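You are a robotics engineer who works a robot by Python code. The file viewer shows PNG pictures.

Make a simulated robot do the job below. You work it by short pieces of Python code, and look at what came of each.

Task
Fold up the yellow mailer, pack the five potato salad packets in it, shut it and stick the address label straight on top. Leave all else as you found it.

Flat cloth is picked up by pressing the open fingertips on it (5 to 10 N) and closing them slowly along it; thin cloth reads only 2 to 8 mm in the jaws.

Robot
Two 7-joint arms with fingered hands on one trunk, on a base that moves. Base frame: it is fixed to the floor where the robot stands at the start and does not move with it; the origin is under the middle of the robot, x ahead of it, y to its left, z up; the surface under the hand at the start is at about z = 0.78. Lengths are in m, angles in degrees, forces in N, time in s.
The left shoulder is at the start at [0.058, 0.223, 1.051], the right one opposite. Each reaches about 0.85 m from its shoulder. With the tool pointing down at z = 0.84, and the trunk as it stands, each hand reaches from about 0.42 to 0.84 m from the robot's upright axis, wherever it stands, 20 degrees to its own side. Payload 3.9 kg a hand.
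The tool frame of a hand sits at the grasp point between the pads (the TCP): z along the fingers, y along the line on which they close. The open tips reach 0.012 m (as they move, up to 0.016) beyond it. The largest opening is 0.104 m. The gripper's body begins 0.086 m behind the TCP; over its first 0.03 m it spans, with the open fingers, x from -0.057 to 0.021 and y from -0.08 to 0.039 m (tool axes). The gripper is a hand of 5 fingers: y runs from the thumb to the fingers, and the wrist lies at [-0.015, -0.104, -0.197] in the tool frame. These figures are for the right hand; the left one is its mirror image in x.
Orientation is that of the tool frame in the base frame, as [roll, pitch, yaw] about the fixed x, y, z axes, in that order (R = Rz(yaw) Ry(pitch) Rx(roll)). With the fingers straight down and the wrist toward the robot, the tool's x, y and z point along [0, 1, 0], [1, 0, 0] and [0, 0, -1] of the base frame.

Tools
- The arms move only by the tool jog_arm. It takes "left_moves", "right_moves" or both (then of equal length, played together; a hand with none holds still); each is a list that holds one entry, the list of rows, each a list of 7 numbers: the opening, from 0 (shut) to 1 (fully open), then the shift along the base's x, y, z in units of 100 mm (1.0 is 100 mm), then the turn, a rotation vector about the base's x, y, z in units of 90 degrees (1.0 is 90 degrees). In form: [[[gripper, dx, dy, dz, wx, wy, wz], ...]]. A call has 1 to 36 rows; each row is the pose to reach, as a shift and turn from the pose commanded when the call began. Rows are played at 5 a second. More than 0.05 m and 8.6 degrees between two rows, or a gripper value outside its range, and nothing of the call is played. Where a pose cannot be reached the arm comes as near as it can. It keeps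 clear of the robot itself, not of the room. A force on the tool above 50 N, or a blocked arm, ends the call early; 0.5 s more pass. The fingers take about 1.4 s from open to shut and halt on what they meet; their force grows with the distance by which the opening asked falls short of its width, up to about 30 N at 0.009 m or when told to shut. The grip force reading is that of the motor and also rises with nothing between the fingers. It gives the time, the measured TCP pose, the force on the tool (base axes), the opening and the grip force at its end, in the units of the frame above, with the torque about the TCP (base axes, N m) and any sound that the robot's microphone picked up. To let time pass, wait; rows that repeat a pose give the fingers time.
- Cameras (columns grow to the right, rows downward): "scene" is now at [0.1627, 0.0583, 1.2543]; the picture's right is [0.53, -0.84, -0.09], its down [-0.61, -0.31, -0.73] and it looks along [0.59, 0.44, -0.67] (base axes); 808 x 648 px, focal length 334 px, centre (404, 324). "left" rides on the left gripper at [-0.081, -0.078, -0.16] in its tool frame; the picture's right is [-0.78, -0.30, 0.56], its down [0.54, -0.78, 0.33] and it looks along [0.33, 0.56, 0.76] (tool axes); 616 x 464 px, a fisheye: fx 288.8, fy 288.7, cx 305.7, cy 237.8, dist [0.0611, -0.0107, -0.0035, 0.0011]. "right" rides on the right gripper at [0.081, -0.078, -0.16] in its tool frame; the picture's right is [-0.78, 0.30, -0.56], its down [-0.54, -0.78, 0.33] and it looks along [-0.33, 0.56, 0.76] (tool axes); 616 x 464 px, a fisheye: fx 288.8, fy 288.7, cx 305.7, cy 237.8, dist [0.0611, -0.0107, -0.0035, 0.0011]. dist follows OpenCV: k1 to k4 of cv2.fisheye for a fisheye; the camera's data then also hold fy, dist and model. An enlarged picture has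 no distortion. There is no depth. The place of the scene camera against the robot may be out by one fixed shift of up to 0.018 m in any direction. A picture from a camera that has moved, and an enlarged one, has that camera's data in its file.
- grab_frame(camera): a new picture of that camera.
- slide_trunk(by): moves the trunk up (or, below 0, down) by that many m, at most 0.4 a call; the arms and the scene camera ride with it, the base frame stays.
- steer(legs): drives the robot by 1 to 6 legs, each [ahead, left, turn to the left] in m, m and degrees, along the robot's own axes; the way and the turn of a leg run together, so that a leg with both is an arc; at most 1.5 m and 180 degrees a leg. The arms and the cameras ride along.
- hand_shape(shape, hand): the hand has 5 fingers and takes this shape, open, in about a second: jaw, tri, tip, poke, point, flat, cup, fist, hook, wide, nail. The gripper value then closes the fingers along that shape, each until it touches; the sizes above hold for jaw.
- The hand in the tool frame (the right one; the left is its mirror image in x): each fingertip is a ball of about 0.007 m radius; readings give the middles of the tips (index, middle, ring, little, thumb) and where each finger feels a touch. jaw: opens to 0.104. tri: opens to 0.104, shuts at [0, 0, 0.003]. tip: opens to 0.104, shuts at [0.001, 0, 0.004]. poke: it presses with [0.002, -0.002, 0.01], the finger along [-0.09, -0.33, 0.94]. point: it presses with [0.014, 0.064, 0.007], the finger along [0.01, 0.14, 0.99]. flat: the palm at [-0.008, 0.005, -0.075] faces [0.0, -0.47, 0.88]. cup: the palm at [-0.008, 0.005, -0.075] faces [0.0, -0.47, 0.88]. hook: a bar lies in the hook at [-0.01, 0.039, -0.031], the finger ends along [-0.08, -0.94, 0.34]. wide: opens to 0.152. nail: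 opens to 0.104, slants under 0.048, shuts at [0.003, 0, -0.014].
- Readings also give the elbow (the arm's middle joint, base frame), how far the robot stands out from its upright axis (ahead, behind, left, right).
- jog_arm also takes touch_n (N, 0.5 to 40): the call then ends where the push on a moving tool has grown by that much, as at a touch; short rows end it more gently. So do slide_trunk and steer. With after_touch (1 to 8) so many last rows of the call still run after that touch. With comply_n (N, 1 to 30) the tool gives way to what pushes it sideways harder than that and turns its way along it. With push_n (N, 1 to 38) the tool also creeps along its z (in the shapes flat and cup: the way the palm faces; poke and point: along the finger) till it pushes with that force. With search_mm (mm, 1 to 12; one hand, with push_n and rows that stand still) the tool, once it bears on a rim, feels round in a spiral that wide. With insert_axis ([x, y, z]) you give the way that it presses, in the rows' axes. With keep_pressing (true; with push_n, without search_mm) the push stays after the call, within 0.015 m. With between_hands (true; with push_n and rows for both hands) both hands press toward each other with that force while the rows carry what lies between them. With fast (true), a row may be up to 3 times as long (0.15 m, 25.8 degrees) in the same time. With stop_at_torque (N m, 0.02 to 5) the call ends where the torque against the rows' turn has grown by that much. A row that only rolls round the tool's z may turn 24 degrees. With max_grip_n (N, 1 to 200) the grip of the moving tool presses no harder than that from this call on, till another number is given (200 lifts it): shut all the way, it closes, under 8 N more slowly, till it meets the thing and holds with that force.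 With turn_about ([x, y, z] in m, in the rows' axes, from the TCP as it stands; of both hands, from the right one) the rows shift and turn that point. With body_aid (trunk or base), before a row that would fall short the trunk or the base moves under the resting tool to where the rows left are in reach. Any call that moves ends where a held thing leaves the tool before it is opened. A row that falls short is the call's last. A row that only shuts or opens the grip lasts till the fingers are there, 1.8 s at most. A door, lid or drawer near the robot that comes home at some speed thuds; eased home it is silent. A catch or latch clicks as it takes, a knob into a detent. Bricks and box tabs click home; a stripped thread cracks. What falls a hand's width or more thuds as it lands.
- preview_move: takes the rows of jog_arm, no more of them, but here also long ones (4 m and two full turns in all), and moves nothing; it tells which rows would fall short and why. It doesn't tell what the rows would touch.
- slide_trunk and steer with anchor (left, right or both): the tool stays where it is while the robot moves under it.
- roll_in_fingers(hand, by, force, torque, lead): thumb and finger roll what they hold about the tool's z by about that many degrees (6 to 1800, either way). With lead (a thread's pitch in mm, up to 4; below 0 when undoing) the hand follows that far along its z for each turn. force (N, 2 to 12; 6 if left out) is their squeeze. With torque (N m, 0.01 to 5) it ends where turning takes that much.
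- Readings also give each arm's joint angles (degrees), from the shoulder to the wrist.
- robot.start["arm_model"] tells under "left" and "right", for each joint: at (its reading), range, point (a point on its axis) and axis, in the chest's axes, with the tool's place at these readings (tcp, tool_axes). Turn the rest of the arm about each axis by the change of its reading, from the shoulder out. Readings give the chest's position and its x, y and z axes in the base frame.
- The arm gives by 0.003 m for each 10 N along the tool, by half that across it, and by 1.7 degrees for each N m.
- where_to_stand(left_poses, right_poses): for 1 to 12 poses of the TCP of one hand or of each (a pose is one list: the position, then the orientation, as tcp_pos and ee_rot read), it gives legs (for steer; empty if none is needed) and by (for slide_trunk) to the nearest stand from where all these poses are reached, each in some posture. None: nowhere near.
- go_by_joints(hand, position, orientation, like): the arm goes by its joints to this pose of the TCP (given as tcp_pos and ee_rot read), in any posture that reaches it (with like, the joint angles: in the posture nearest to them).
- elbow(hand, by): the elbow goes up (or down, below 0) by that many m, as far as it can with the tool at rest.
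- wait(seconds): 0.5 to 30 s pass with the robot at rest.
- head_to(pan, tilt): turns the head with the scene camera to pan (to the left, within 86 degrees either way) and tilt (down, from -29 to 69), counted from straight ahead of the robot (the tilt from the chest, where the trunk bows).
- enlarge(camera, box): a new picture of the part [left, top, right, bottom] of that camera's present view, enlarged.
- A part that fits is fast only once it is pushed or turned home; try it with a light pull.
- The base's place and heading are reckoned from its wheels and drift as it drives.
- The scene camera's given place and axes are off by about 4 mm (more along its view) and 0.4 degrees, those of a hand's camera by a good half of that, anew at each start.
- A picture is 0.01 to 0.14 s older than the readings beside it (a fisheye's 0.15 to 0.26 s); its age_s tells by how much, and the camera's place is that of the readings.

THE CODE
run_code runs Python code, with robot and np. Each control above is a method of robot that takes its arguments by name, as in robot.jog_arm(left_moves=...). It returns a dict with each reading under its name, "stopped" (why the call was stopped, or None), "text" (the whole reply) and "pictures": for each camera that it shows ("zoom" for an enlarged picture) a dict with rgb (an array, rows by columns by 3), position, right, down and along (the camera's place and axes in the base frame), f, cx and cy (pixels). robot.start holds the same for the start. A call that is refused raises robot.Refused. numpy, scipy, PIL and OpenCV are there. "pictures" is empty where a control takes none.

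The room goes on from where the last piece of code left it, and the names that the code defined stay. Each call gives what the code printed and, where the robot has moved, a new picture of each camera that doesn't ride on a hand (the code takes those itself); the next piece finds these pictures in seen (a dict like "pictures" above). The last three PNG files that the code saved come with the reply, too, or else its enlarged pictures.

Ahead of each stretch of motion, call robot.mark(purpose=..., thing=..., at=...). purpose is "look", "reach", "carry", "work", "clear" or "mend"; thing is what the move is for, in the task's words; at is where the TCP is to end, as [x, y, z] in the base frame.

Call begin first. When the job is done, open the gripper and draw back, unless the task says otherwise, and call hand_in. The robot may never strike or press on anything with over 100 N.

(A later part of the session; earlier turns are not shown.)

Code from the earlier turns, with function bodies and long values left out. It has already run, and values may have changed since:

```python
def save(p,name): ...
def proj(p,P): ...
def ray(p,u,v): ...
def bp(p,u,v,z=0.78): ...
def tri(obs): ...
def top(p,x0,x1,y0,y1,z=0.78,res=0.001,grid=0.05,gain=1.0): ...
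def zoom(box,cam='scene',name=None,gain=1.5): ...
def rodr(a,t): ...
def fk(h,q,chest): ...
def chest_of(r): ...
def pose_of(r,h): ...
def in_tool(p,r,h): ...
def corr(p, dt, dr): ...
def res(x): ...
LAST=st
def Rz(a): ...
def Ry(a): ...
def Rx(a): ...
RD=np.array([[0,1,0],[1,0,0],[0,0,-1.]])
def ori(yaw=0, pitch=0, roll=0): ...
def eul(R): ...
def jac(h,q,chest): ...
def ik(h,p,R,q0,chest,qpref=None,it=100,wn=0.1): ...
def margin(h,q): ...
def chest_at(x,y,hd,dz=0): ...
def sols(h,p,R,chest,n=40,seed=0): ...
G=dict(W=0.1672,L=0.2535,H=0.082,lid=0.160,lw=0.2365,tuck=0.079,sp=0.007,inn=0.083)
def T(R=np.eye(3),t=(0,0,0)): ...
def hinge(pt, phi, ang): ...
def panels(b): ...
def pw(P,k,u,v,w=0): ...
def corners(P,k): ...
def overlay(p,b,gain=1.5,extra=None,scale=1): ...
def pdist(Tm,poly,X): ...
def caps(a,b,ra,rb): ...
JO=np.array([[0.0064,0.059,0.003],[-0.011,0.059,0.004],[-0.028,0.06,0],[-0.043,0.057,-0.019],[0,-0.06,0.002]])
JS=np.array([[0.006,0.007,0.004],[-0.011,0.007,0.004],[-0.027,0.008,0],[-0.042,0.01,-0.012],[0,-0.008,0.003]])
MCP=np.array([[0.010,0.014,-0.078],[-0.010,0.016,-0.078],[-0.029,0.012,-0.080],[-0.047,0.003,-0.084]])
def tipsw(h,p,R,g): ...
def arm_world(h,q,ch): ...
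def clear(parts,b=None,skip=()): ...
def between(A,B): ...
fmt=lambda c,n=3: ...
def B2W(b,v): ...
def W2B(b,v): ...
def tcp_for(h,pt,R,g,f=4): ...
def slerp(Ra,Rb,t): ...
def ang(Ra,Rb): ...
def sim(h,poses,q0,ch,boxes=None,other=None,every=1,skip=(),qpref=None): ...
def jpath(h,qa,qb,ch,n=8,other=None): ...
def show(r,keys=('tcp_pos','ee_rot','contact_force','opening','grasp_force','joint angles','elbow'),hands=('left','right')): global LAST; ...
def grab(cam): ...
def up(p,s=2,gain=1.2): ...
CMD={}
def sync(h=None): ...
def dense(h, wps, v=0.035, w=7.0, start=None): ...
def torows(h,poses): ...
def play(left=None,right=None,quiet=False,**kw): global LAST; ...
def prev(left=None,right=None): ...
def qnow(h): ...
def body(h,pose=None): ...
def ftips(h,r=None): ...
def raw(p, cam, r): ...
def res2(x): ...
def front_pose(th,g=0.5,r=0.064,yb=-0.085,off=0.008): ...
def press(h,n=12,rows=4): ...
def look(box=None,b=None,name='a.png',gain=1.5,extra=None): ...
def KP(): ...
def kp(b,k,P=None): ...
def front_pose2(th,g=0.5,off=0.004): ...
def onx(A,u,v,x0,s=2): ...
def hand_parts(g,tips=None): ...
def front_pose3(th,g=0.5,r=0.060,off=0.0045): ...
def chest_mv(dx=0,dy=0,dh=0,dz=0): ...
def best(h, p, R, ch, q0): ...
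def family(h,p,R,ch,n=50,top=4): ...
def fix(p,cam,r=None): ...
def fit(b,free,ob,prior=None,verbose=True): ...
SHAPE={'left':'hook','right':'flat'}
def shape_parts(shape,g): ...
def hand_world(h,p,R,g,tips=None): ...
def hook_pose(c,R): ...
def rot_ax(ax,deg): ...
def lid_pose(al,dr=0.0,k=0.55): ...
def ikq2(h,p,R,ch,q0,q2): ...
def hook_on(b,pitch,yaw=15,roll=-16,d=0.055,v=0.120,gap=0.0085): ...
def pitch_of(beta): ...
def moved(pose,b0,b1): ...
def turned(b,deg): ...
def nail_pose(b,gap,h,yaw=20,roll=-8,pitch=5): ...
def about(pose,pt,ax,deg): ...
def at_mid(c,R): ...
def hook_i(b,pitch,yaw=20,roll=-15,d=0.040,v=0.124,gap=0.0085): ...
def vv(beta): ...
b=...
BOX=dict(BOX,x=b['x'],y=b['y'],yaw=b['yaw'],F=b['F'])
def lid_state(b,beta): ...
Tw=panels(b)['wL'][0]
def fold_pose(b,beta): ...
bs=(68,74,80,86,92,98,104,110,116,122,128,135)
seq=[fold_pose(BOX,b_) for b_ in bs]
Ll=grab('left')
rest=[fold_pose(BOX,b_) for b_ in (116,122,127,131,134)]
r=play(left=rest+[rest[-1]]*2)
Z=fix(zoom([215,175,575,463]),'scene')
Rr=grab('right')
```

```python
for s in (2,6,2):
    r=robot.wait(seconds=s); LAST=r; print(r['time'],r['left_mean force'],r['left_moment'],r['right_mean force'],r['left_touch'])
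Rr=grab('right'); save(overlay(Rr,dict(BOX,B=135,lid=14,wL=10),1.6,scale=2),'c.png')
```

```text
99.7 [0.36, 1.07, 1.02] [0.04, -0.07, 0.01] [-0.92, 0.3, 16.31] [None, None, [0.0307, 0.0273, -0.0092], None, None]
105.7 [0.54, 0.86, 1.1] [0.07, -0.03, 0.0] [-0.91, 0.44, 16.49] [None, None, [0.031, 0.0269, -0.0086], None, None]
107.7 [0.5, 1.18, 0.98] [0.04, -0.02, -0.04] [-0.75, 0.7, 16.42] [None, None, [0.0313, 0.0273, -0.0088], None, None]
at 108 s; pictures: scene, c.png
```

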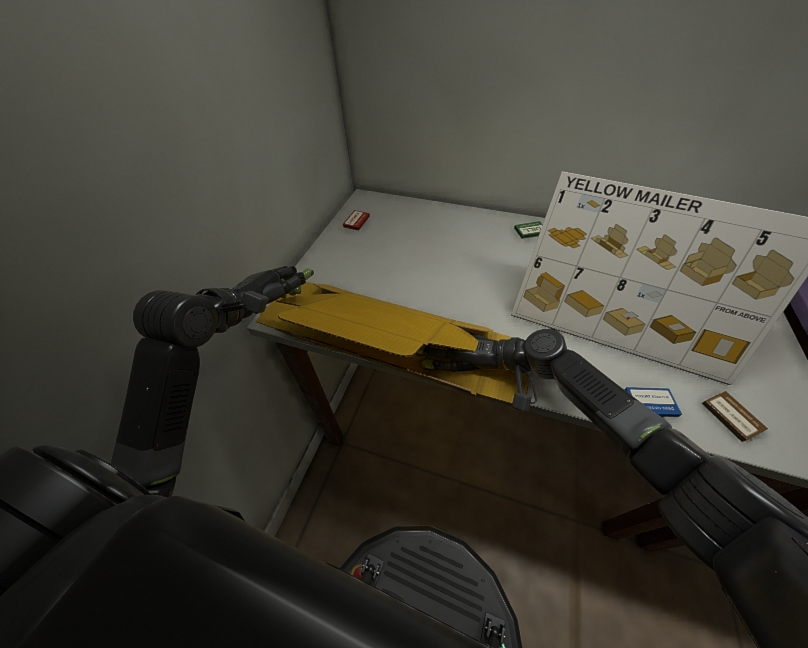

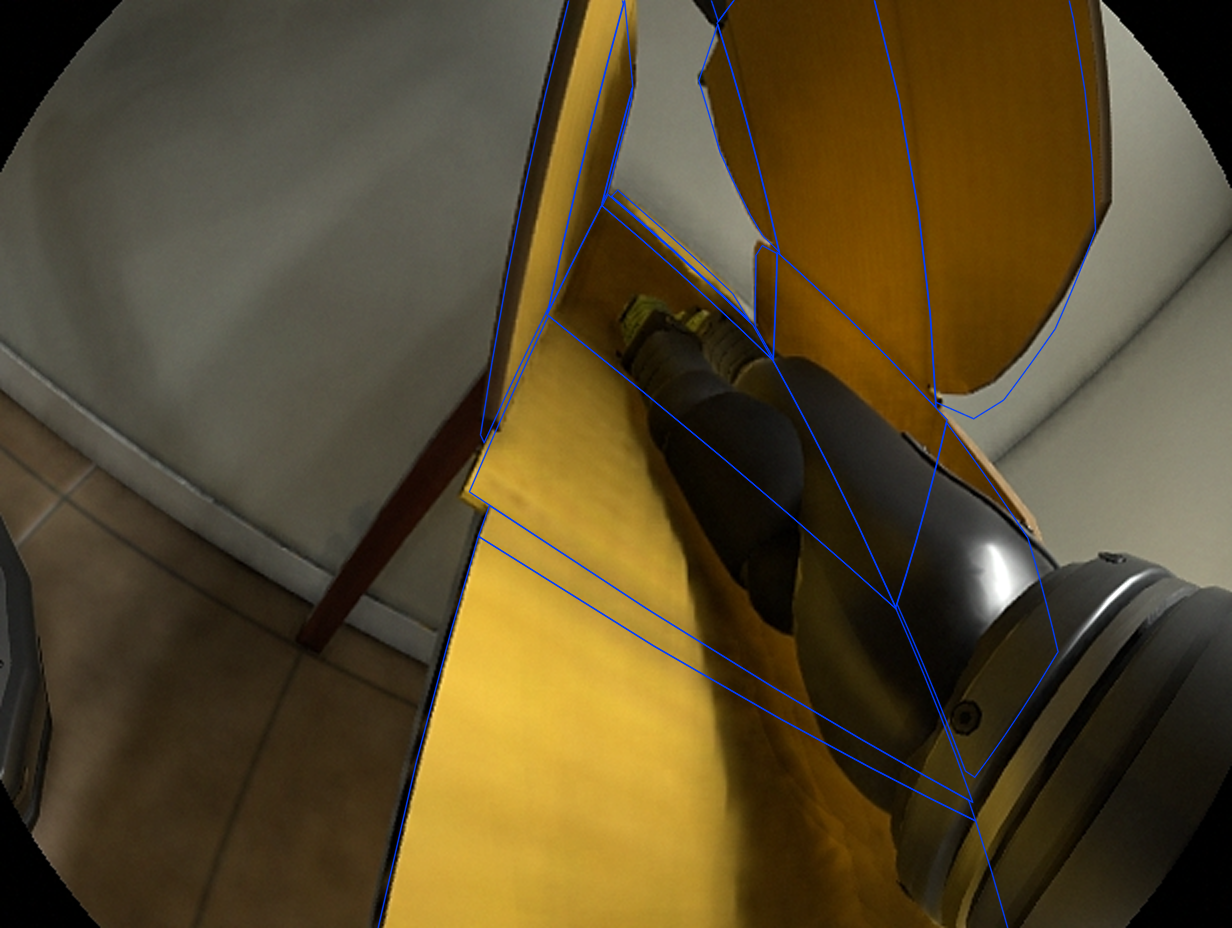

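```python
robot.mark(purpose='clear',thing="mailer's lid (let it spring back)",at=fold_pose(BOX,56)[0].tolist())
def rel_pose(beta):
    p,R,g=fold_pose(BOX,beta); t=np.radians(beta+8); k=np.interp(beta,[56,75,100],[0.012,0.006,0.0])
    return p+k*np.array([np.cos(t),0,np.sin(t)]),R,g
seq=[rel_pose(b_) for b_ in (126,117,108,99,90,82,75,69,63,57)]
r=play(left=seq)
Z=fix(zoom([215,135,575,423]),'scene'); save(up(Z,1,1.6),'a.png'); Rr=grab('right'); save(up(Rr,2,1.4),'c.png'); Ll=grab('left'); save(up(Ll),'b.png')
```

```text
t 111.0 stopped: None
  left tcp_pos [0.6092, 0.6681, 0.9385] ee_rot [158.5, 18.7, 107.4] contact [0.3, -0.3, -0.3] opening 0.0397 grasp_f 0.1 joint a [37.1, 25.7, 4.1, 85.8, 21.9, -61.8, 21.7] elbow [0.1655, 0.6384, 0.9283]
  > right_touch: [[0.0123, 0.0939, -0.0212], [-0.0096, 0.1039, -0.0156], [-0.0318, 0.0966, -0.0205], -, [0.0418, 0.0538, -0.0417]]
  > left joints allow a turn about the tool's z of: [100.0, -130.0]
at 111 s; pictures: scene, a.png, c.png, b.png
```

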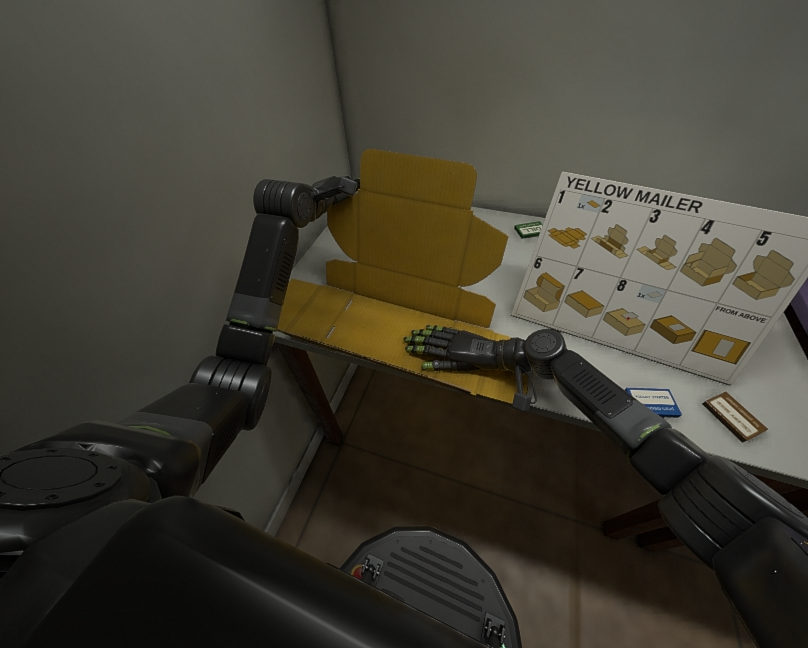

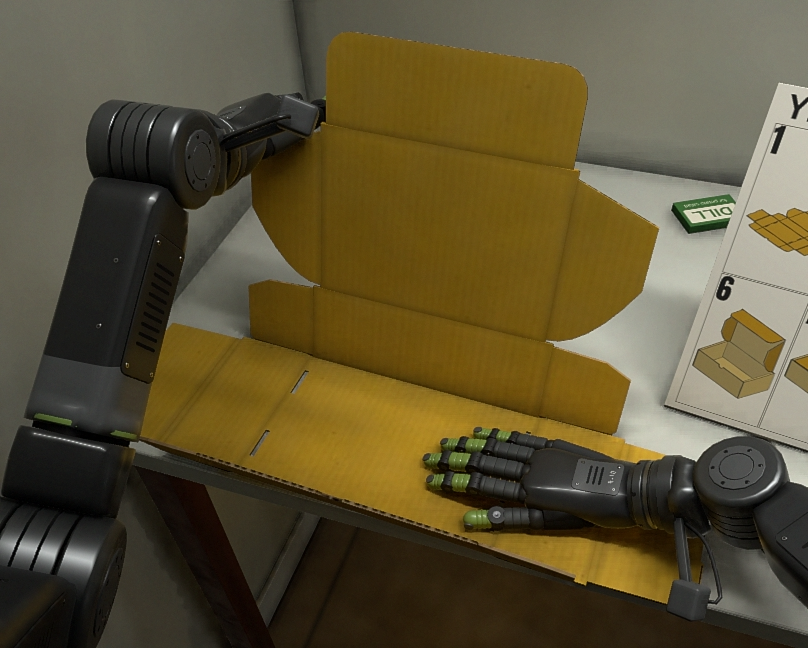

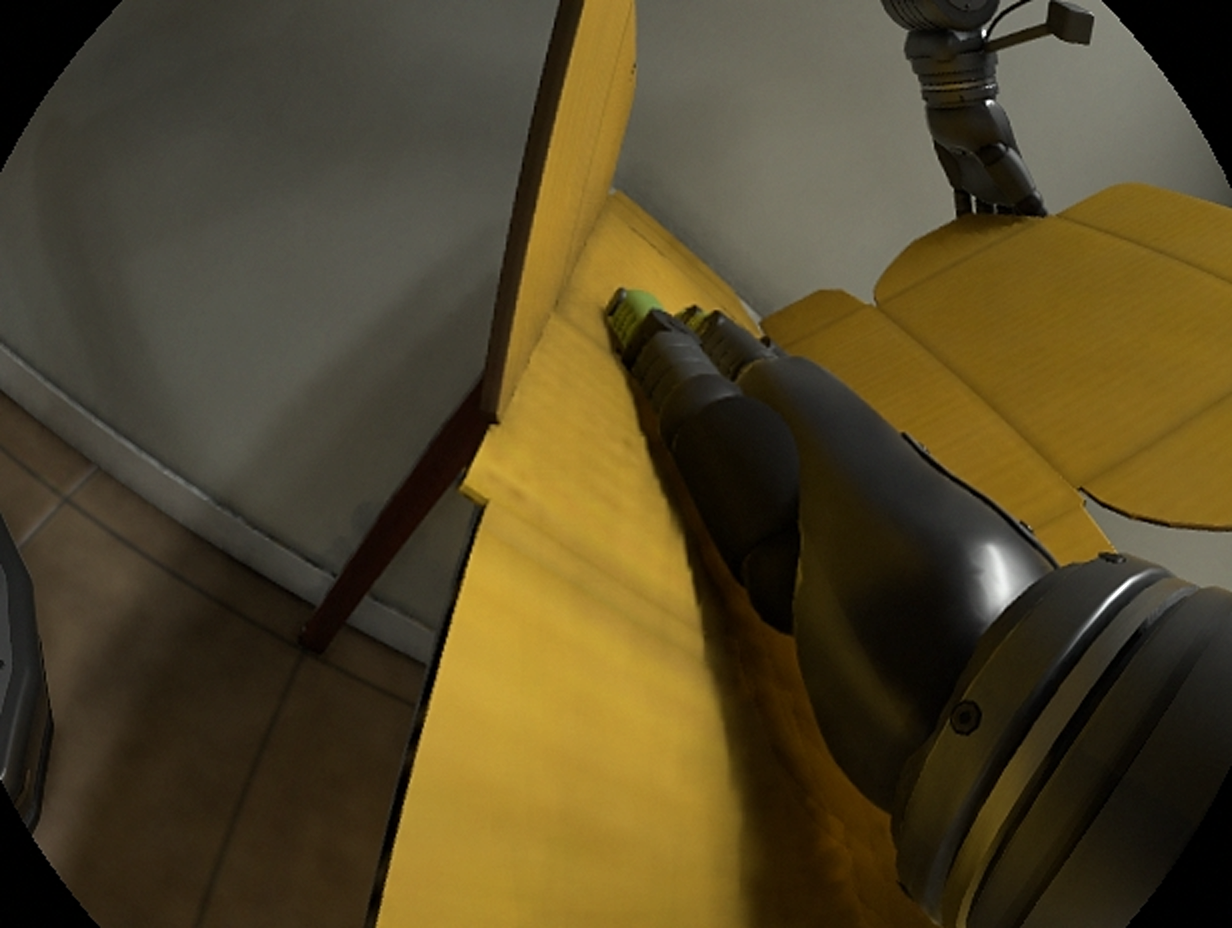

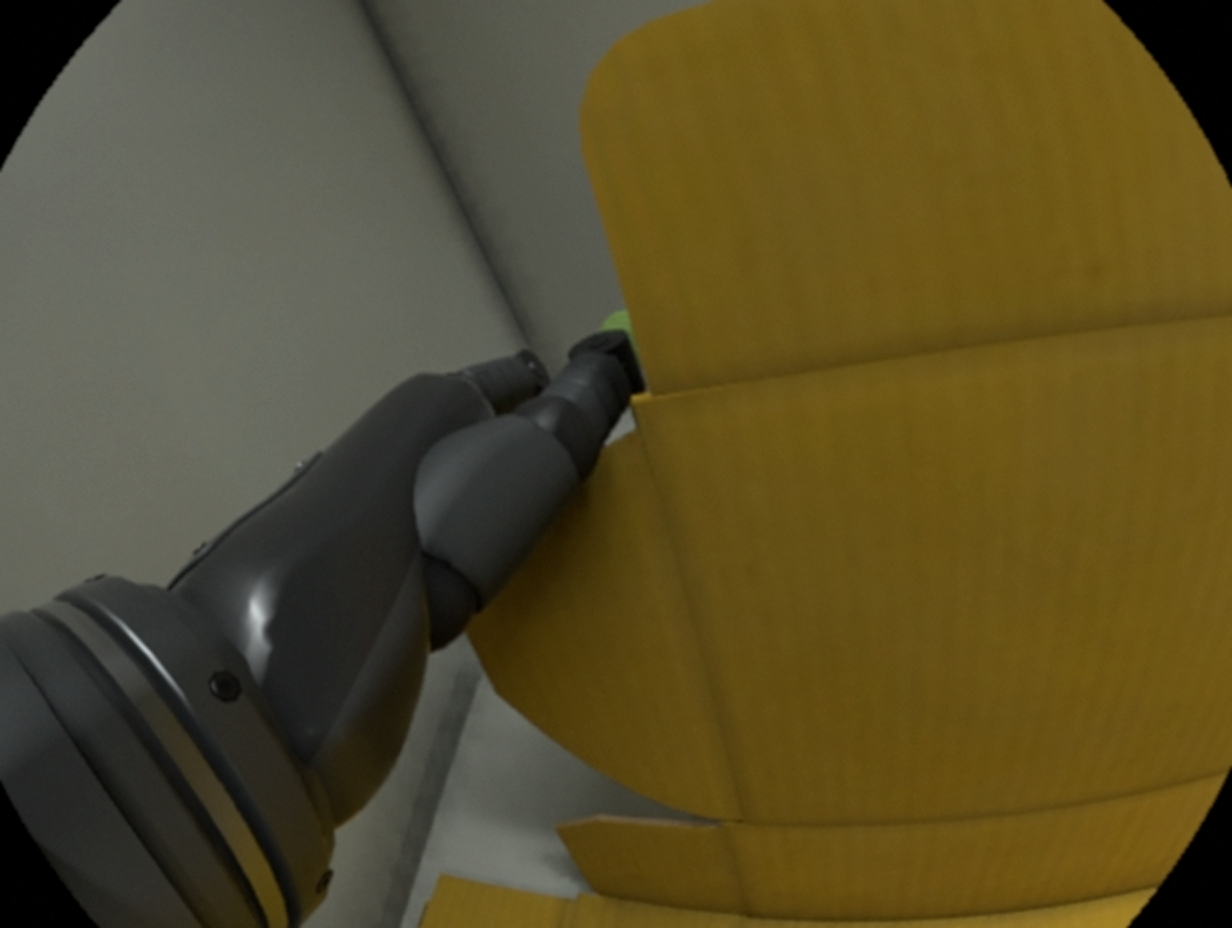

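```python
Z=grab('scene'); Ll=grab('left'); Rr=grab('right')
print(BOX)
print({k:(np.round(v[0],4),np.round(eul(v[1]),1),v[2]) for k,v in CMD.items()})
```

```text
{'x': 0.4484, 'y': 0.5188, 'yaw': 0.4887, 'F': 63.6658, 'z': 0.783, 'B': 8.9406, 'lid': 4.9257, 'wL': 2.0196}
{'left': (array([0.6083, 0.67  , 0.9423]), array([158.5,  18.5, 107.5]), 1.0), 'right': (array([0.4327, 0.3868, 0.7232]), array([ 154.2,    0.7, -178. ]), 1.0)}
at 111 s; pictures: none, as the robot has not moved
```

```python
b=dict(BOX); b.update(B=69,lid=4,wL=0)
save(overlay(Z,b,1.3,scale=2),'a.png'); save(overlay(Ll,b,1.3,scale=2),'b.png'); save(overlay(Rr,b,1.3,scale=2),'c.png')
print(G)
print(LAST['text'])
```

```text
{'W': 0.1665, 'L': 0.2525, 'H': 0.081, 'lid': 0.156, 'lw': 0.234, 'tuck': 0.078, 'sp': 0.007, 'inn': 0.082}
time: 111.0
left_tcp_pos: [0.6092, 0.6681, 0.9385]
left_ee_rot: [158.5, 18.7, 107.4]
left_contact_force: [0.3, -0.3, -0.3]
left_moment: [0.01, 0.01, 0.01]
left_opening: 0.0397
left_grasp_force: 0.1
left_shape: hook
left_fingertips: [[-0.0086, 0.0325, -0.0165], [0.0096, 0.0372, -0.0106], [0.0281, 0.0315, -0.0165], [0.0457, 0.0212, -0.0296], [-0.0503, 0.0476, -0.0418]]
left_joint angles: [37.1, 25.7, 4.1, 85.8, 21.9, -61.8, 21.7]
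left_elbow: [0.1655, 0.6384, 0.9283]
right_tcp_pos: [0.4326, 0.3868, 0.7233]
right_ee_rot: [154.1, 0.8, -178.1]
right_contact_force: [-1.5, -0.6, 16.4]
right_still pressing with: 17
right_moment: [1.06, -0.06, 0.04]
right_opening: 0.096
right_grasp_force: 0.0
right_shape: flat
right_fingertips: [[0.0121, 0.0978, -0.0261], [-0.0097, 0.1066, -0.0201], [-0.033, 0.0983, -0.0256], [-0.055, 0.0758, -0.0361], [0.0416, 0.0576, -0.0475]]
right_touch: [[0.0123, 0.0939, -0.0212], [-0.0096, 0.1039, -0.0156], [-0.0318, 0.0966, -0.0205], -, [0.0418, 0.0538, -0.0417]]
right_joint angles: [51.6, 8.1, -71.0, 52.7, 117.9, -46.4, -87.2]
right_elbow: [0.2322, 0.0215, 0.9467]
left joints allow a turn about the tool's z of: [100.0, -130.0]
trunk travel left (down, up): [-0.276, 0.116]
robot x, y, heading: [-0.043, 0.2704, -0.4]
stands out: [0.698, 0.381, 0.483, 0.328]
chest position: [-0.0576, 0.2761, 1.1615]
chest axes: [[0.9988, -0.0053, -0.0493], [0.0052, 1.0, -0.001], [0.0493, 0.0007, 0.9988]]
head pan, tilt: [22.0, 48.0]
at 111 s; pictures: a.png, b.png, c.png
```

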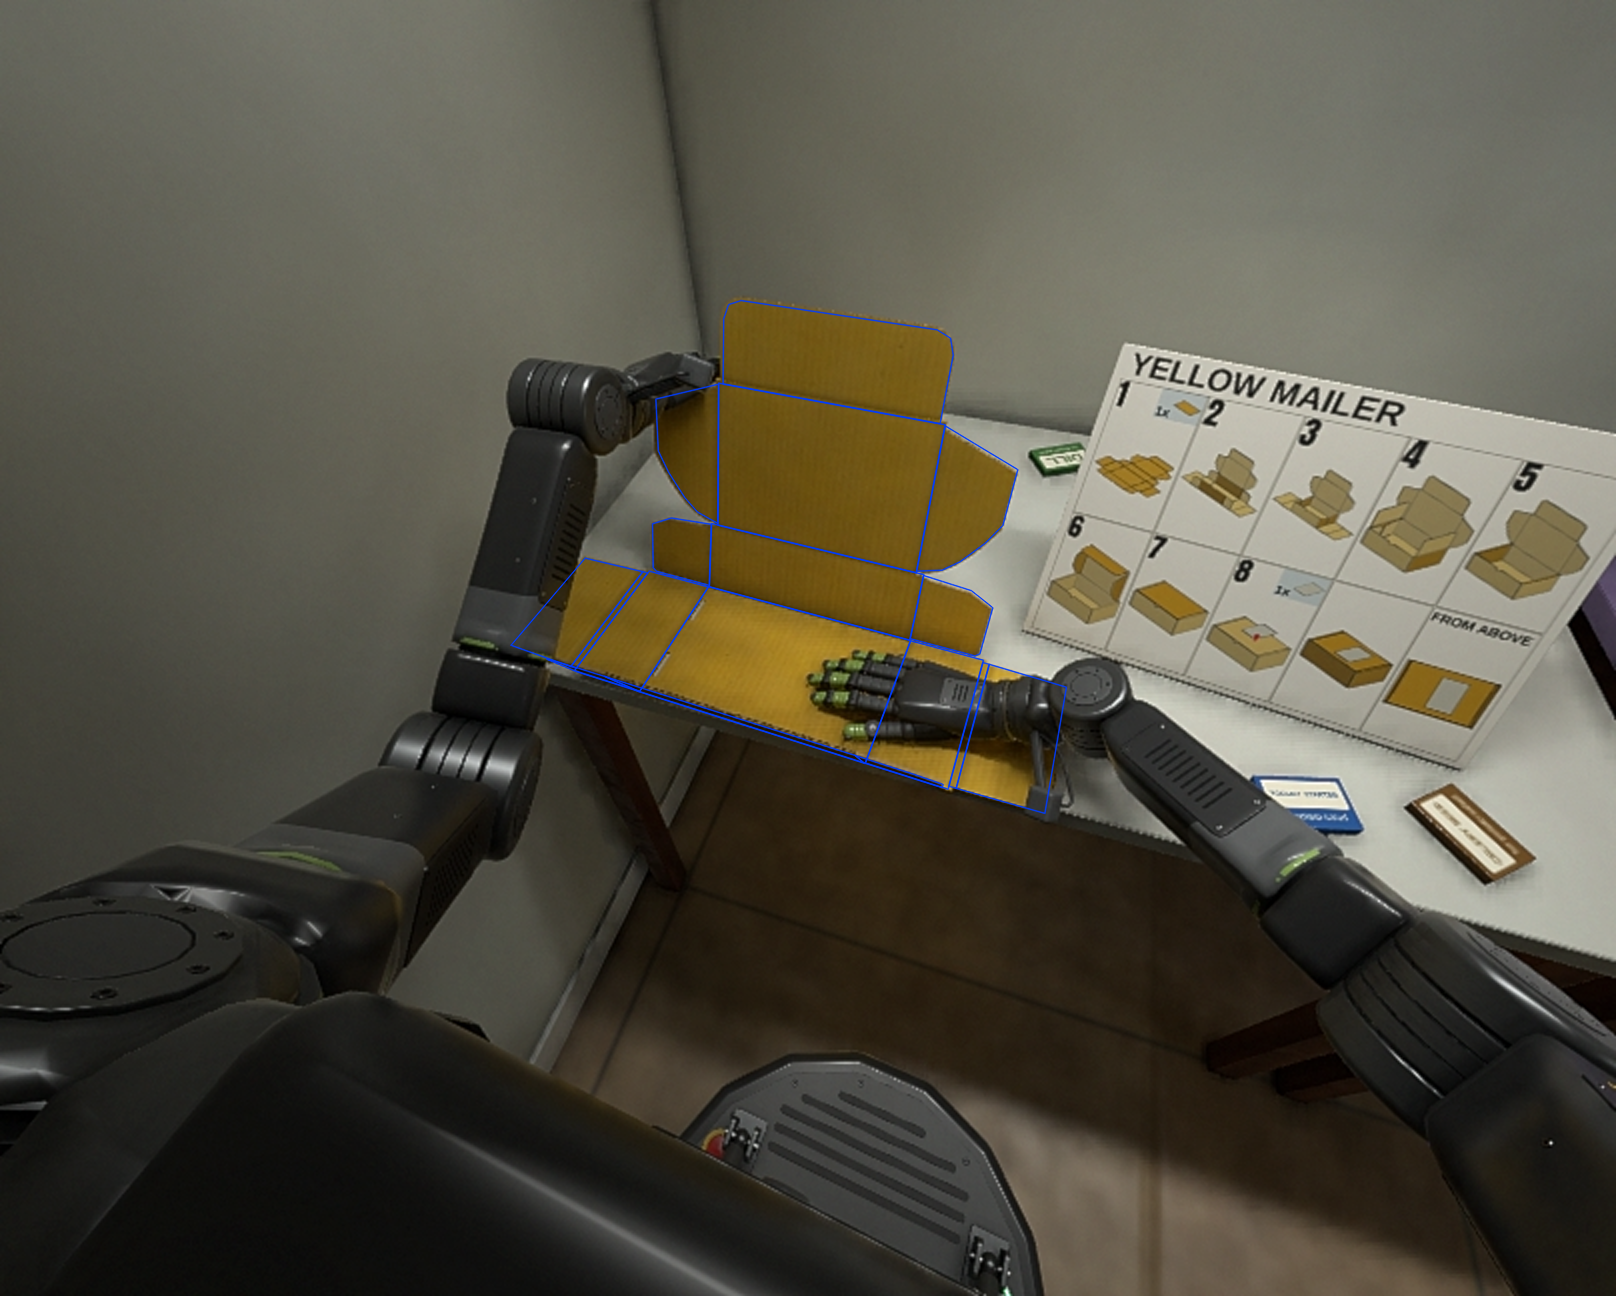

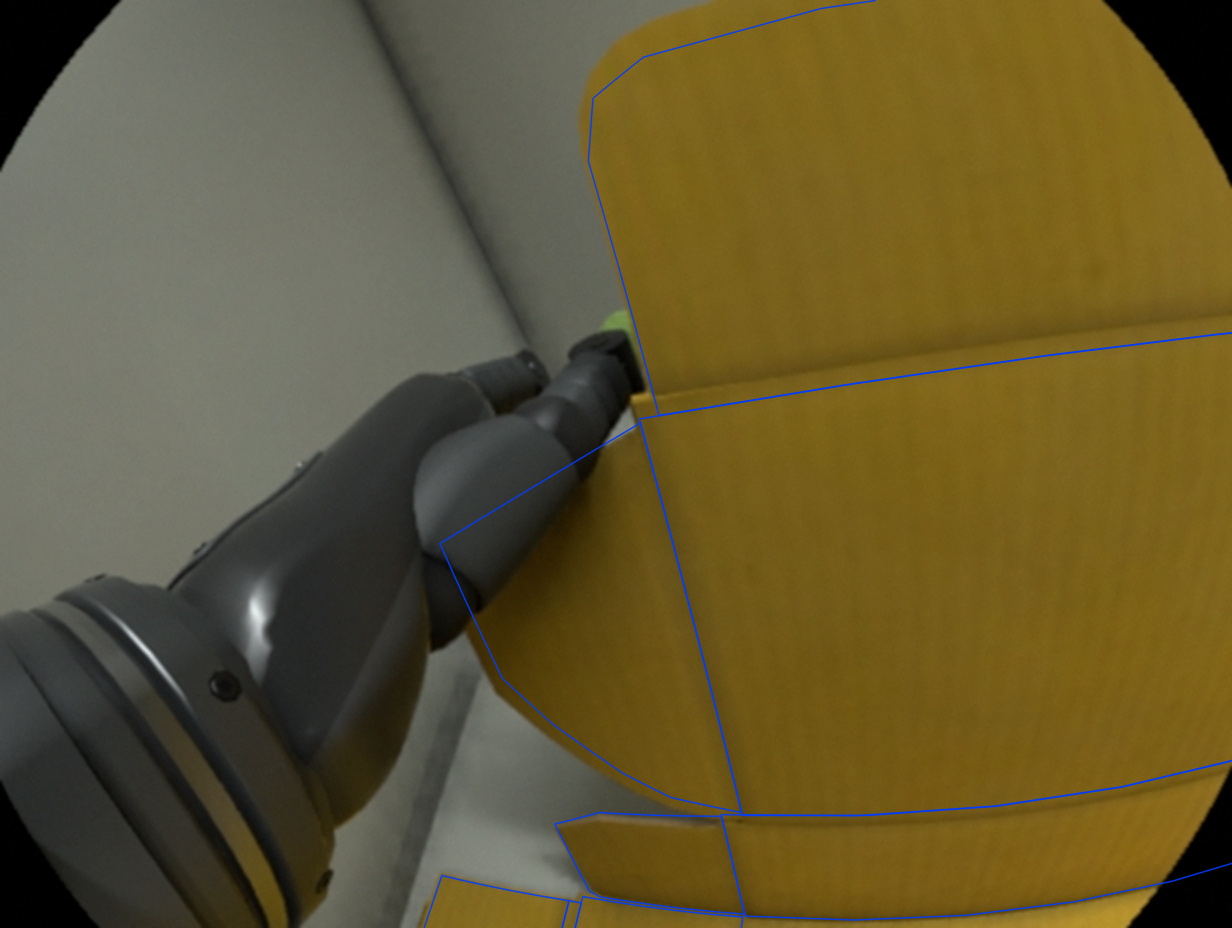

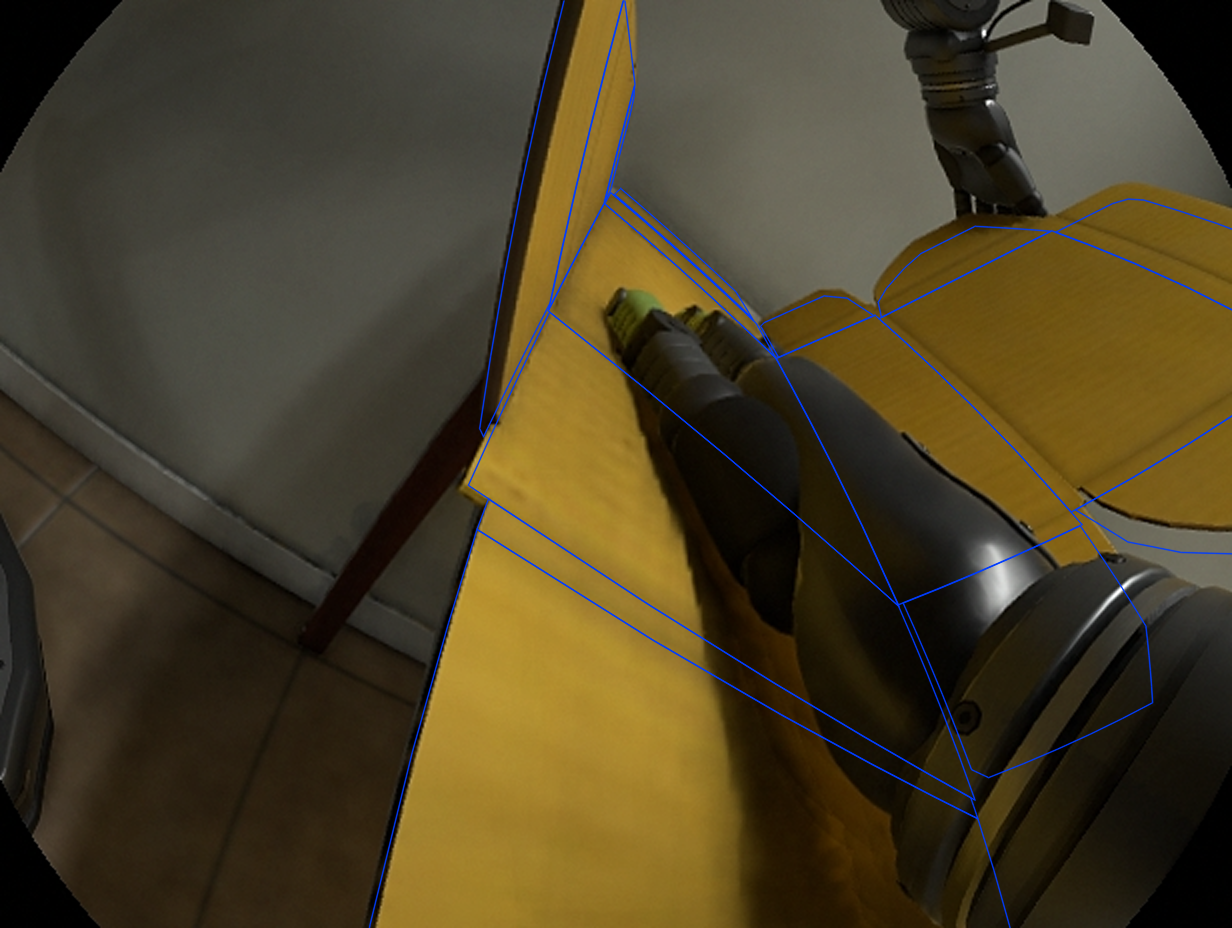

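```python
BOX.update(B=71,lid=5,wL=0)
for h in ('left','right'):
    print(h,[ (np.round(j['range'],0)).tolist() for j in robot.start['arm_model'][h]['joints']] if 'joints' in robot.start['arm_model'][h] else robot.start['arm_model'][h])
print(MCP,JS,JO)
```

```text
left {'at': [26.68, 88.48, 21.27, 134.33, 89.9, -92.02, 43.82], 'range': [[-66.0, 170.0], [-23.0, 147.0], [-147.0, 147.0], [2.0, 144.0], [-164.0, 164.0], [-115.0, 115.0], [-172.0, 172.0]], 'point': [[0.0385, 0.1517, 0.0007], [0.0385, 0.2212, 0.0008], [0.0396, 0.3194, -0.0013], [0.0556, 0.5488, 0.0086], [0.1107, 0.4963, 0.0716], [0.2074, 0.3539, 0.184], [0.2474, 0.354, 0.1463]], 'axis': [[0.0003, -1.0, -0.0018], [0.893, -0.0005, 0.4501], [-0.0116, -0.9997, 0.0218], [0.7433, -0.0232, -0.6686], [-0.4704, 0.6925, -0.547], [-0.4743, -0.7211, -0.505], [-0.7271, -0.0025, 0.6865]], 'slides': [False, False, False, False, False, False, False], 'tcp': [0.3434, 0.3394, 0.0071], 'tool_axes': [[-0.0014, 1.0, 0.0021], [0.9859, 0.0011, 0.1675], [0.1675, 0.0023, -0.9859]]}
right {'at': [107.28, 13.3, -65.31, 93.88, -118.55, 107.05, -110.04], 'range': [[-66.0, 170.0], [-23.0, 147.0], [-147.0, 147.0], [2.0, 144.0], [-164.0, 164.0], [-115.0, 115.0], [-172.0, 172.0]], 'point': [[0.0386, -0.1554, 0.0002], [0.0386, -0.2249, 0.0001], [0.1299, -0.2476, 0.0285], [0.3444, -0.2827, 0.1043], [0.3642, -0.1993, 0.1534], [0.3666, -0.0148, 0.2443], [0.4065, -0.0147, 0.2065]], 'axis': [[0.0003, -1.0, -0.0018], [0.2982, 0.0018, -0.9545], [0.929, -0.2302, 0.2898], [-0.3625, -0.4081, 0.8379], [0.0116, 0.897, 0.4419], [-0.6453, 0.3443, -0.6819], [0.7269, 0.0022, -0.6868]], 'slides': [False, False, False, False, False, False, False], 'tcp': [0.5025, 0.0007, 0.0673], 'tool_axes': [[-0.0004, 1.0, 0.0028], [0.9859, -0.0001, 0.1672], [0.1672, 0.0028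, -0.9859]]}
[[ 0.01   0.014 -0.078]
 [-0.01   0.016 -0.078]
 [-0.029  0.012 -0.08 ]
 [-0.047  0.003 -0.084]] [[ 0.006  0.007  0.004]
 [-0.011  0.007  0.004]
 [-0.027  0.008  0.   ]
 [-0.042  0.01  -0.012]
 [ 0.    -0.008  0.003]] [[ 0.0064  0.059   0.003 ]
 [-0.011   0.059   0.004 ]
 [-0.028   0.06    0.    ]
 [-0.043   0.057  -0.019 ]
 [ 0.     -0.06    0.002 ]]
at 111 s; pictures: none, as the robot has not moved
```

```python
FT=np.array([[0.011,0.0943,-0.0206],[-0.0106,0.1033,-0.0158],[-0.0316,0.0959,-0.0219],[-0.0528,0.0711,-0.0304],[0.048,0.0524,-0.046]])
def flatpose(h,pt,yaw,sl,roll=0,f=1):
    # roll about the fingers' own heading axis
    R=Rz(yaw)@Ry(sl)@Rx(roll)@Ry(-28)@RD
    t=FT[f]*([-1,1,1] if h=='left' else [1,1,1])
    return (np.array(pt,float)-R@t,R,1.0)
print(np.round(flatpose('left',[0,0,0],0,0)[1]@np.array([0,-0.47,0.88]),2), np.round((FT@flatpose('right',[0,0,0],0,20)[1].T-FT[1]@flatpose('right',[0,0,0],0,20)[1].T),3))
b1=dict(BOX,x=0.428,y=0.519,yaw=-6)
SH0=dict(SHAPE); SHAPE['left']='flat'
for dz in (0,0.06):
  ch=chest_mv(dz=dz); print('dz',dz)
  for nm,pB in (('outer',(0.025,-0.165,0.0095)),('base',(0.015,0.0,0.0095))):
    for yaw in (-45,-60,-75):
        for sl in (18,30):
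            ps=flatpose('left',B2W(b1,pB),yaw+b1['yaw'],sl)
            out=[]
            for q in family('left',ps[0],ps[1],ch,n=24,top=24):
                el=fk('left',q,ch)[2][3]
                if el[1]<0.72: out.append((q,el))
            if not out: print(nm,yaw,sl,'none'); continue
            q,el=out[0]
            print(nm,yaw,sl,np.round(np.degrees(q)).astype(int),'m%.0f'%margin('left',q),np.round(el,2),fmt(clear({**hand_world('left',*ps),**arm_world('left',q,ch)},b1,skip=('base','oR','table')),3))
SHAPE.update(SH0)
```

```text
[-0.  0. -1.] [[-0.01   0.022  0.004]
 [ 0.     0.     0.   ]
 [-0.008 -0.021  0.005]
 [-0.034 -0.042  0.01 ]
 [-0.055  0.059  0.023]]
dz 0
outer -45 18 [  5  27 -13 112  51 -65 -31] m32 [0.01 0.64 0.87] wrist/F:-3 thumb/F:-2 thumb/FR:1
outer -45 30 [ 20  38 -30 114  50 -72 -11] m30 [0.08 0.69 0.91] thumb/FR:17 thumb/F:18 idx/sR:28
outer -60 18 [ 15  33 -18 101  69 -67 -48] m43 [0.06 0.67 0.89] thumb/F:15 thumb/FR:23 fore/F:25
outer -60 30 [ 26  39 -31 104  64 -73 -32] m40 [0.1  0.69 0.93] thumb/F:29 thumb/FR:33 idx/sR:34
outer -75 18 [ 29  37 -31  87  86 -71 -65] m44 [0.12 0.69 0.93] lit/B:22 lit/BR:22 fore/F:25
outer -75 30 [ 39  42 -43  92  80 -72 -51] m43 [0.15 0.7  0.97] lit/B:24 lit/BR:24 ring/BR:34
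base -45 18 [  1  42   1  99  78 -64 -52] m45 [-0.    0.72  0.92] thumb/F:-11 wrist/F:-9 wrist/FL:-9
base -45 30 [  9  32   7 103  59 -87 -45] m28 [0.03 0.67 0.89] thumb/F:9 wrist/F:28 wrist/FL:30
base -60 18 [ 14  41  -1  85  84 -78 -71] m37 [0.05 0.71 0.92] thumb/F:6 thumb/FL:16 wrist/FL:20
base -60 30 [ 18  41  -4  91  72 -86 -60] m29 [0.07 0.71 0.92] thumb/F:20 thumb/FL:38 lit/B:44
base -75 18 [ 30  43 -16  67  92 -86 -87] m29 [0.11 0.72 0.95] thumb/F:25 lit/B:32 thumb/FL:34
base -75 30 [ 30  42 -15  77  79 -91 -76] m24 [0.11 0.71 0.95] lit/B:33 thumb/F:35 ring/B:43
dz 0.06
outer -45 18 [  3  25 -15 103  51 -57 -39] m41 [0.   0.63 0.92] wrist/F:-3 thumb/F:-2 thumb/FR:1
outer -45 30 [ 12  29 -24 107  44 -69 -23] m37 [0.05 0.65 0.94] thumb/FR:17 thumb/F:18 idx/sR:28
outer -60 18 [ 24  44 -43  92  82 -45 -51] m52 [0.08 0.71 1.  ] thumb/F:15 thumb/FR:23 wrist/F:28
outer -60 30 [ 22  35 -30  97  61 -68 -40] m47 [0.09 0.67 0.97] thumb/F:29 thumb/FR:33 idx/sR:34
outer -75 18 [ 48  46 -72  78 113 -46 -78] m51 [0.16 0.72 1.05] lit/B:22 lit/BR:22 cam/F:33
outer -75 30 [ 48  45 -66  85  90 -55 -56] m59 [0.16 0.71 1.05] lit/B:24 lit/BR:24 ring/BR:34
base -45 18 [  1  39  -2  90  79 -59 -61] m54 [-0.    0.7   0.96] thumb/F:-11 wrist/F:-9 wrist/FL:-9
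base -45 30 [  6  41  -6  96  66 -69 -46] m46 [0.02 0.71 0.97] thumb/F:9 wrist/F:28 wrist/FL:30
base -60 18 [ 14  41 -10  75  89 -70 -79] m45 [0.05 0.71 0.98] thumb/F:6 thumb/FL:16 wrist/FL:20
base -60 30 [ 16  36  -4  84  68 -82 -67] m33 [0.06 0.69 0.97] thumb/F:20 thumb/FL:38 lit/B:44
base -75 18 [ 34  44 -33  57 103 -76 -97] m39 [0.12 0.72 1.02] thumb/F:25 lit/B:32 thumb/FL:34
base -75 30 [ 30  41 -20  69  80 -83 -83] m32 [0.11 0.71 1.  ] lit/B:33 thumb/F:35 ring/B:43
at 111 s; pictures: none, as the robot has not moved
```

```python
sync('left'); p0,R0,_=CMD['left']
hov=flatpose('left',B2W(BOX,(0.0,0.02,0.075)),-62,28)
print(np.round(hov[0],3),np.round(eul(hov[1]),1))
wp=[(p0+[0.008,0.018,0.035],R0,1.0),((0.585,0.70,0.995),slerp(R0,hov[1],0.06),1.0),((0.52,0.69,0.985),slerp(R0,hov[1],0.3),1.0),((0.45,0.645,0.93),slerp(R0,hov[1],0.7),1.0),hov]
PL=dense('left',wp,v=0.035,w=7)
Q=sim('left',PL,qnow('left'),chest_of(LAST),BOX,other=body('right'))
prev(left=PL)
```

```text
[0.39  0.625 0.842] [180.   0.  28.]
0 [0.613 0.677 0.956] e0 [ 39  27   4  84  23 -63  21] m50 | thumb/tuck:9 thumb/wL:13 thumb/lid:13 lit/wL:24 | other fore/idx:261
1 [0.617 0.686 0.974] e0 [ 42  28   4  83  24 -64  20] m51 | thumb/tuck:17 thumb/wL:32 thumb/lid:32 lit/wL:34 | other fore/idx:269
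2 [0.601 0.693 0.984] e0 [ 41  30   5  86  28 -67  17] m48 | thumb/tuck:28 ring/wL:32 idx/wL:37 lit/wL:37 | other fore/idx:285
3 [0.585 0.7   0.995] e0 [ 40  33   7  88  33 -70  15] m45 | mid/wL:34 idx/wL:34 ring/wL:34 thumb/tuck:34 | other fore/idx:300
4 [0.563 0.697 0.992] e0 [ 38  35   8  90  40 -71   9] m44 | mid/wL:19 idx/wL:21 ring/wL:26 thumb/tuck:27 | other fore/idx:316
5 [0.542 0.693 0.988] e0 [ 35  38   9  92  47 -74   3] m41 | mid/wL:15 idx/wL:21 ring/wL:26 thumb/tuck:31 | other upper/upper:316
6 [0.52  0.69  0.985] e0 [ 33  40  10  94  53 -76  -3] m39 | mid/wL:23 idx/wL:30 ring/wL:32 thumb/tuck:47 | other idx/ring:311
7 [0.506 0.681 0.974] e0 [ 31  41  10  94  58 -77  -9] m38 | mid/wL:23 ring/wL:30 idx/wL:34 lit/wL:43 | other idx/ring:291
8 [0.492 0.672 0.963] e0 [ 30  42  10  95  62 -79 -15] m36 | mid/wL:33 ring/wL:37 lit/wL:43 mid/lid:44 | other idx/ring:270
9 [0.478 0.663 0.952] e0 [ 28  43   9  95  66 -81 -20] m34 | mid/wL:44 ring/wL:46 mid/lid:47 lit/wL:49 | other idx/ring:250
10 [0.464 0.654 0.941] e0 [ 28  44   8  95  69 -83 -25] m32 | fore/wall:48 upper/wall:48 wrist/wall:52 ring/wL:55 | other idx/mid:229
11 [0.45  0.645 0.93 ] e0 [ 27  44   7  96  72 -85 -30] m30 | fore/wall:45 upper/wall:45 wrist/wall:56 lit/wL:64 | other idx/mid:209
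12 [0.435 0.64  0.908] e0 [ 25  44   6  96  74 -86 -36] m29 | fore/wall:44 upper/wall:44 wrist/wall:59 lit/wL:71 | other idx/mid:185
13 [0.42  0.635 0.886] e0 [ 22  45   5  96  76 -88 -42] m27 | fore/wall:43 upper/wall:43 wrist/wall:63 lit/lid:79 | other idx/mid:159
14 [0.405 0.63  0.864] e0 [ 21  45   3  96  76 -89 -47] m26 | fore/wall:42 upper/wall:42 wrist/wall:68 thumb/F:73 | other idx/mid:136
15 [0.39  0.625 0.842] e0 [ 19  45   1  96  77 -90 -53] m25 | thumb/F:41 fore/wall:42 upper/wall:42 idx/F:56 | other mid/mid:115
every row is in reach
at 111 s; pictures: scene
```

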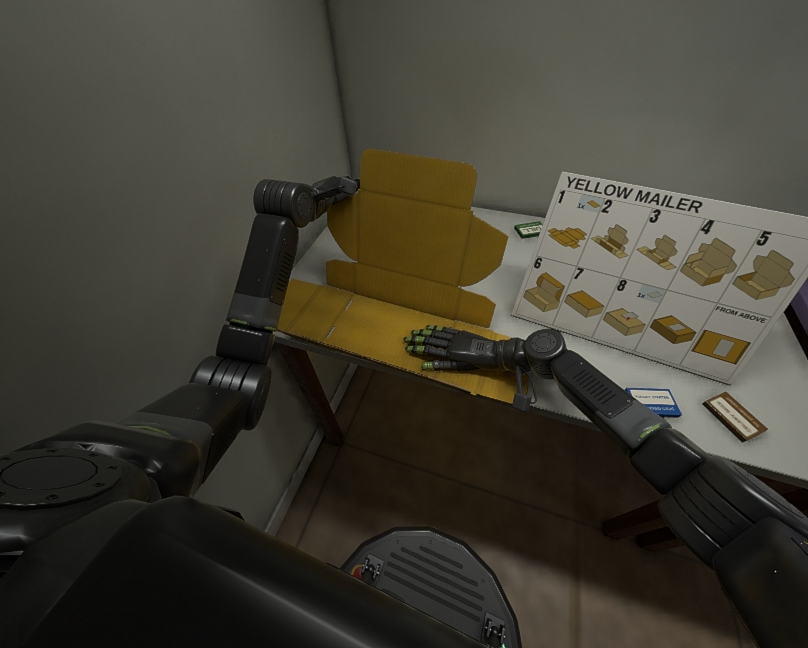

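```python
hov=flatpose('left',B2W(BOX,(0.005,-0.04,0.085)),-56,22)
wp=[(p0+[0.008,0.018,0.038],R0,1.0),((0.585,0.695,1.0),slerp(R0,hov[1],0.04),1.0),((0.52,0.68,0.995),slerp(R0,hov[1],0.2),1.0),((0.455,0.625,0.94),slerp(R0,hov[1],0.6),1.0),hov]
PL=dense('left',wp,v=0.035,w=7)
Q=sim('left',PL,qnow('left'),chest_of(LAST),BOX,other=body('right'),every=3)
robot.mark(purpose='reach',thing='mailer (hold the right side wall)',at=[float(v) for v in hov[0]])
r=play(left=PL)
print(r['left_elbow'],r['left_joint angles'],r['right_contact_force'])
if not r['stopped']:
    r=robot.hand_shape(shape='flat',hand='left'); LAST=r; SHAPE['left']='flat'; show(r)
Z=grab('scene'); Ll=grab('left'); Rr=grab('right')
save(overlay(Z,BOX,1.3,scale=2),'a.png'); save(overlay(Ll,BOX,1.3,scale=2),'b.png')
```

```text
0 [0.613 0.677 0.958] e0 [ 40  27   4  84  23 -63  21] m50 | thumb/tuck:9 thumb/wL:14 thumb/lid:14 lit/wL:24 | other fore/idx:262
3 [0.585 0.695 1.   ] e0 [ 40  32   7  90  30 -70  18] m45 | thumb/tuck:31 ring/wL:34 mid/wL:36 idx/wL:36 | other fore/idx:295
6 [0.507 0.669 0.984] e0 [ 28  38  12 102  49 -75   4] m40 | mid/wL:30 idx/wL:39 ring/wL:40 idx/lid:46 | other idx/ring:296
9 [0.468 0.636 0.951] e0 [ 23  40  12 104  62 -78 -12] m37 | mid/lid:55 mid/wL:55 ring/wL:58 ring/lid:59 | other idx/ring:233
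12 [0.428 0.598 0.901] e0 [ 17  40   8 105  70 -80 -27] m35 | fore/wall:58 upper/wall:58 lit/lid:80 ring/lid:81 | other idx/mid:156
15 [0.388 0.557 0.841] e0 [ 14  40   1 106  73 -82 -41] m33 | thumb/F:45 idx/F:58 fore/wall:62 upper/wall:62 | other mid/mid:76
t 114.8 stopped: None
  left tcp_pos [0.3872, 0.5564, 0.844] ee_rot [174.1, -0.4, 33.8] contact [-0.6, -0.7, -0.2] opening 0.0397 grasp_f 0.1 joint a [14.0, 40.1, 1.1, 106.9, 72.3, -82.0, -40.7] elbow [0.0512, 0.7064, 0.9195]
  > right_touch: [[0.012, 0.0936, -0.0207], [-0.0106, 0.1041, -0.0157], [-0.0335, 0.0957, -0.019], -, [0.0403, 0.0533, -0.0407]]
  > left joints allow a turn about the tool's z of: [160.0, -140.0]
[0.0512, 0.7064, 0.9195] [14.0, 40.1, 1.1, 106.9, 72.3, -82.0, -40.7] [-1.5, -0.9, 17.6]
t 115.7 stopped: None
  left tcp_pos [0.3876, 0.5566, 0.8444] ee_rot [174.0, -0.5, 34.0] contact [-0.5, -0.9, 0.1] opening 0.096 grasp_f 0.0 joint a [14.0, 40.0, 1.2, 106.8, 72.4, -82.1, -40.6] elbow [0.0512, 0.7064, 0.9195]
  right tcp_pos [0.4318, 0.3849, 0.7233] ee_rot [154.0, 0.8, -178.2] contact [-0.6, -1.4, 16.2] opening 0.0001 grasp_f 0.1 joint a [51.6, 8.2, -71.0, 52.7, 117.9, -46.4, -87.2] elbow [0.2296, 0.0212, 0.9515]
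  > right_touch: [[0.0124, 0.0945, -0.021], [-0.0107, 0.1044, -0.0146], [-0.0323, 0.095, -0.0191], -, [0.0412, 0.0537, -0.0406]]
at 116 s; pictures: scene, a.png, b.png
```

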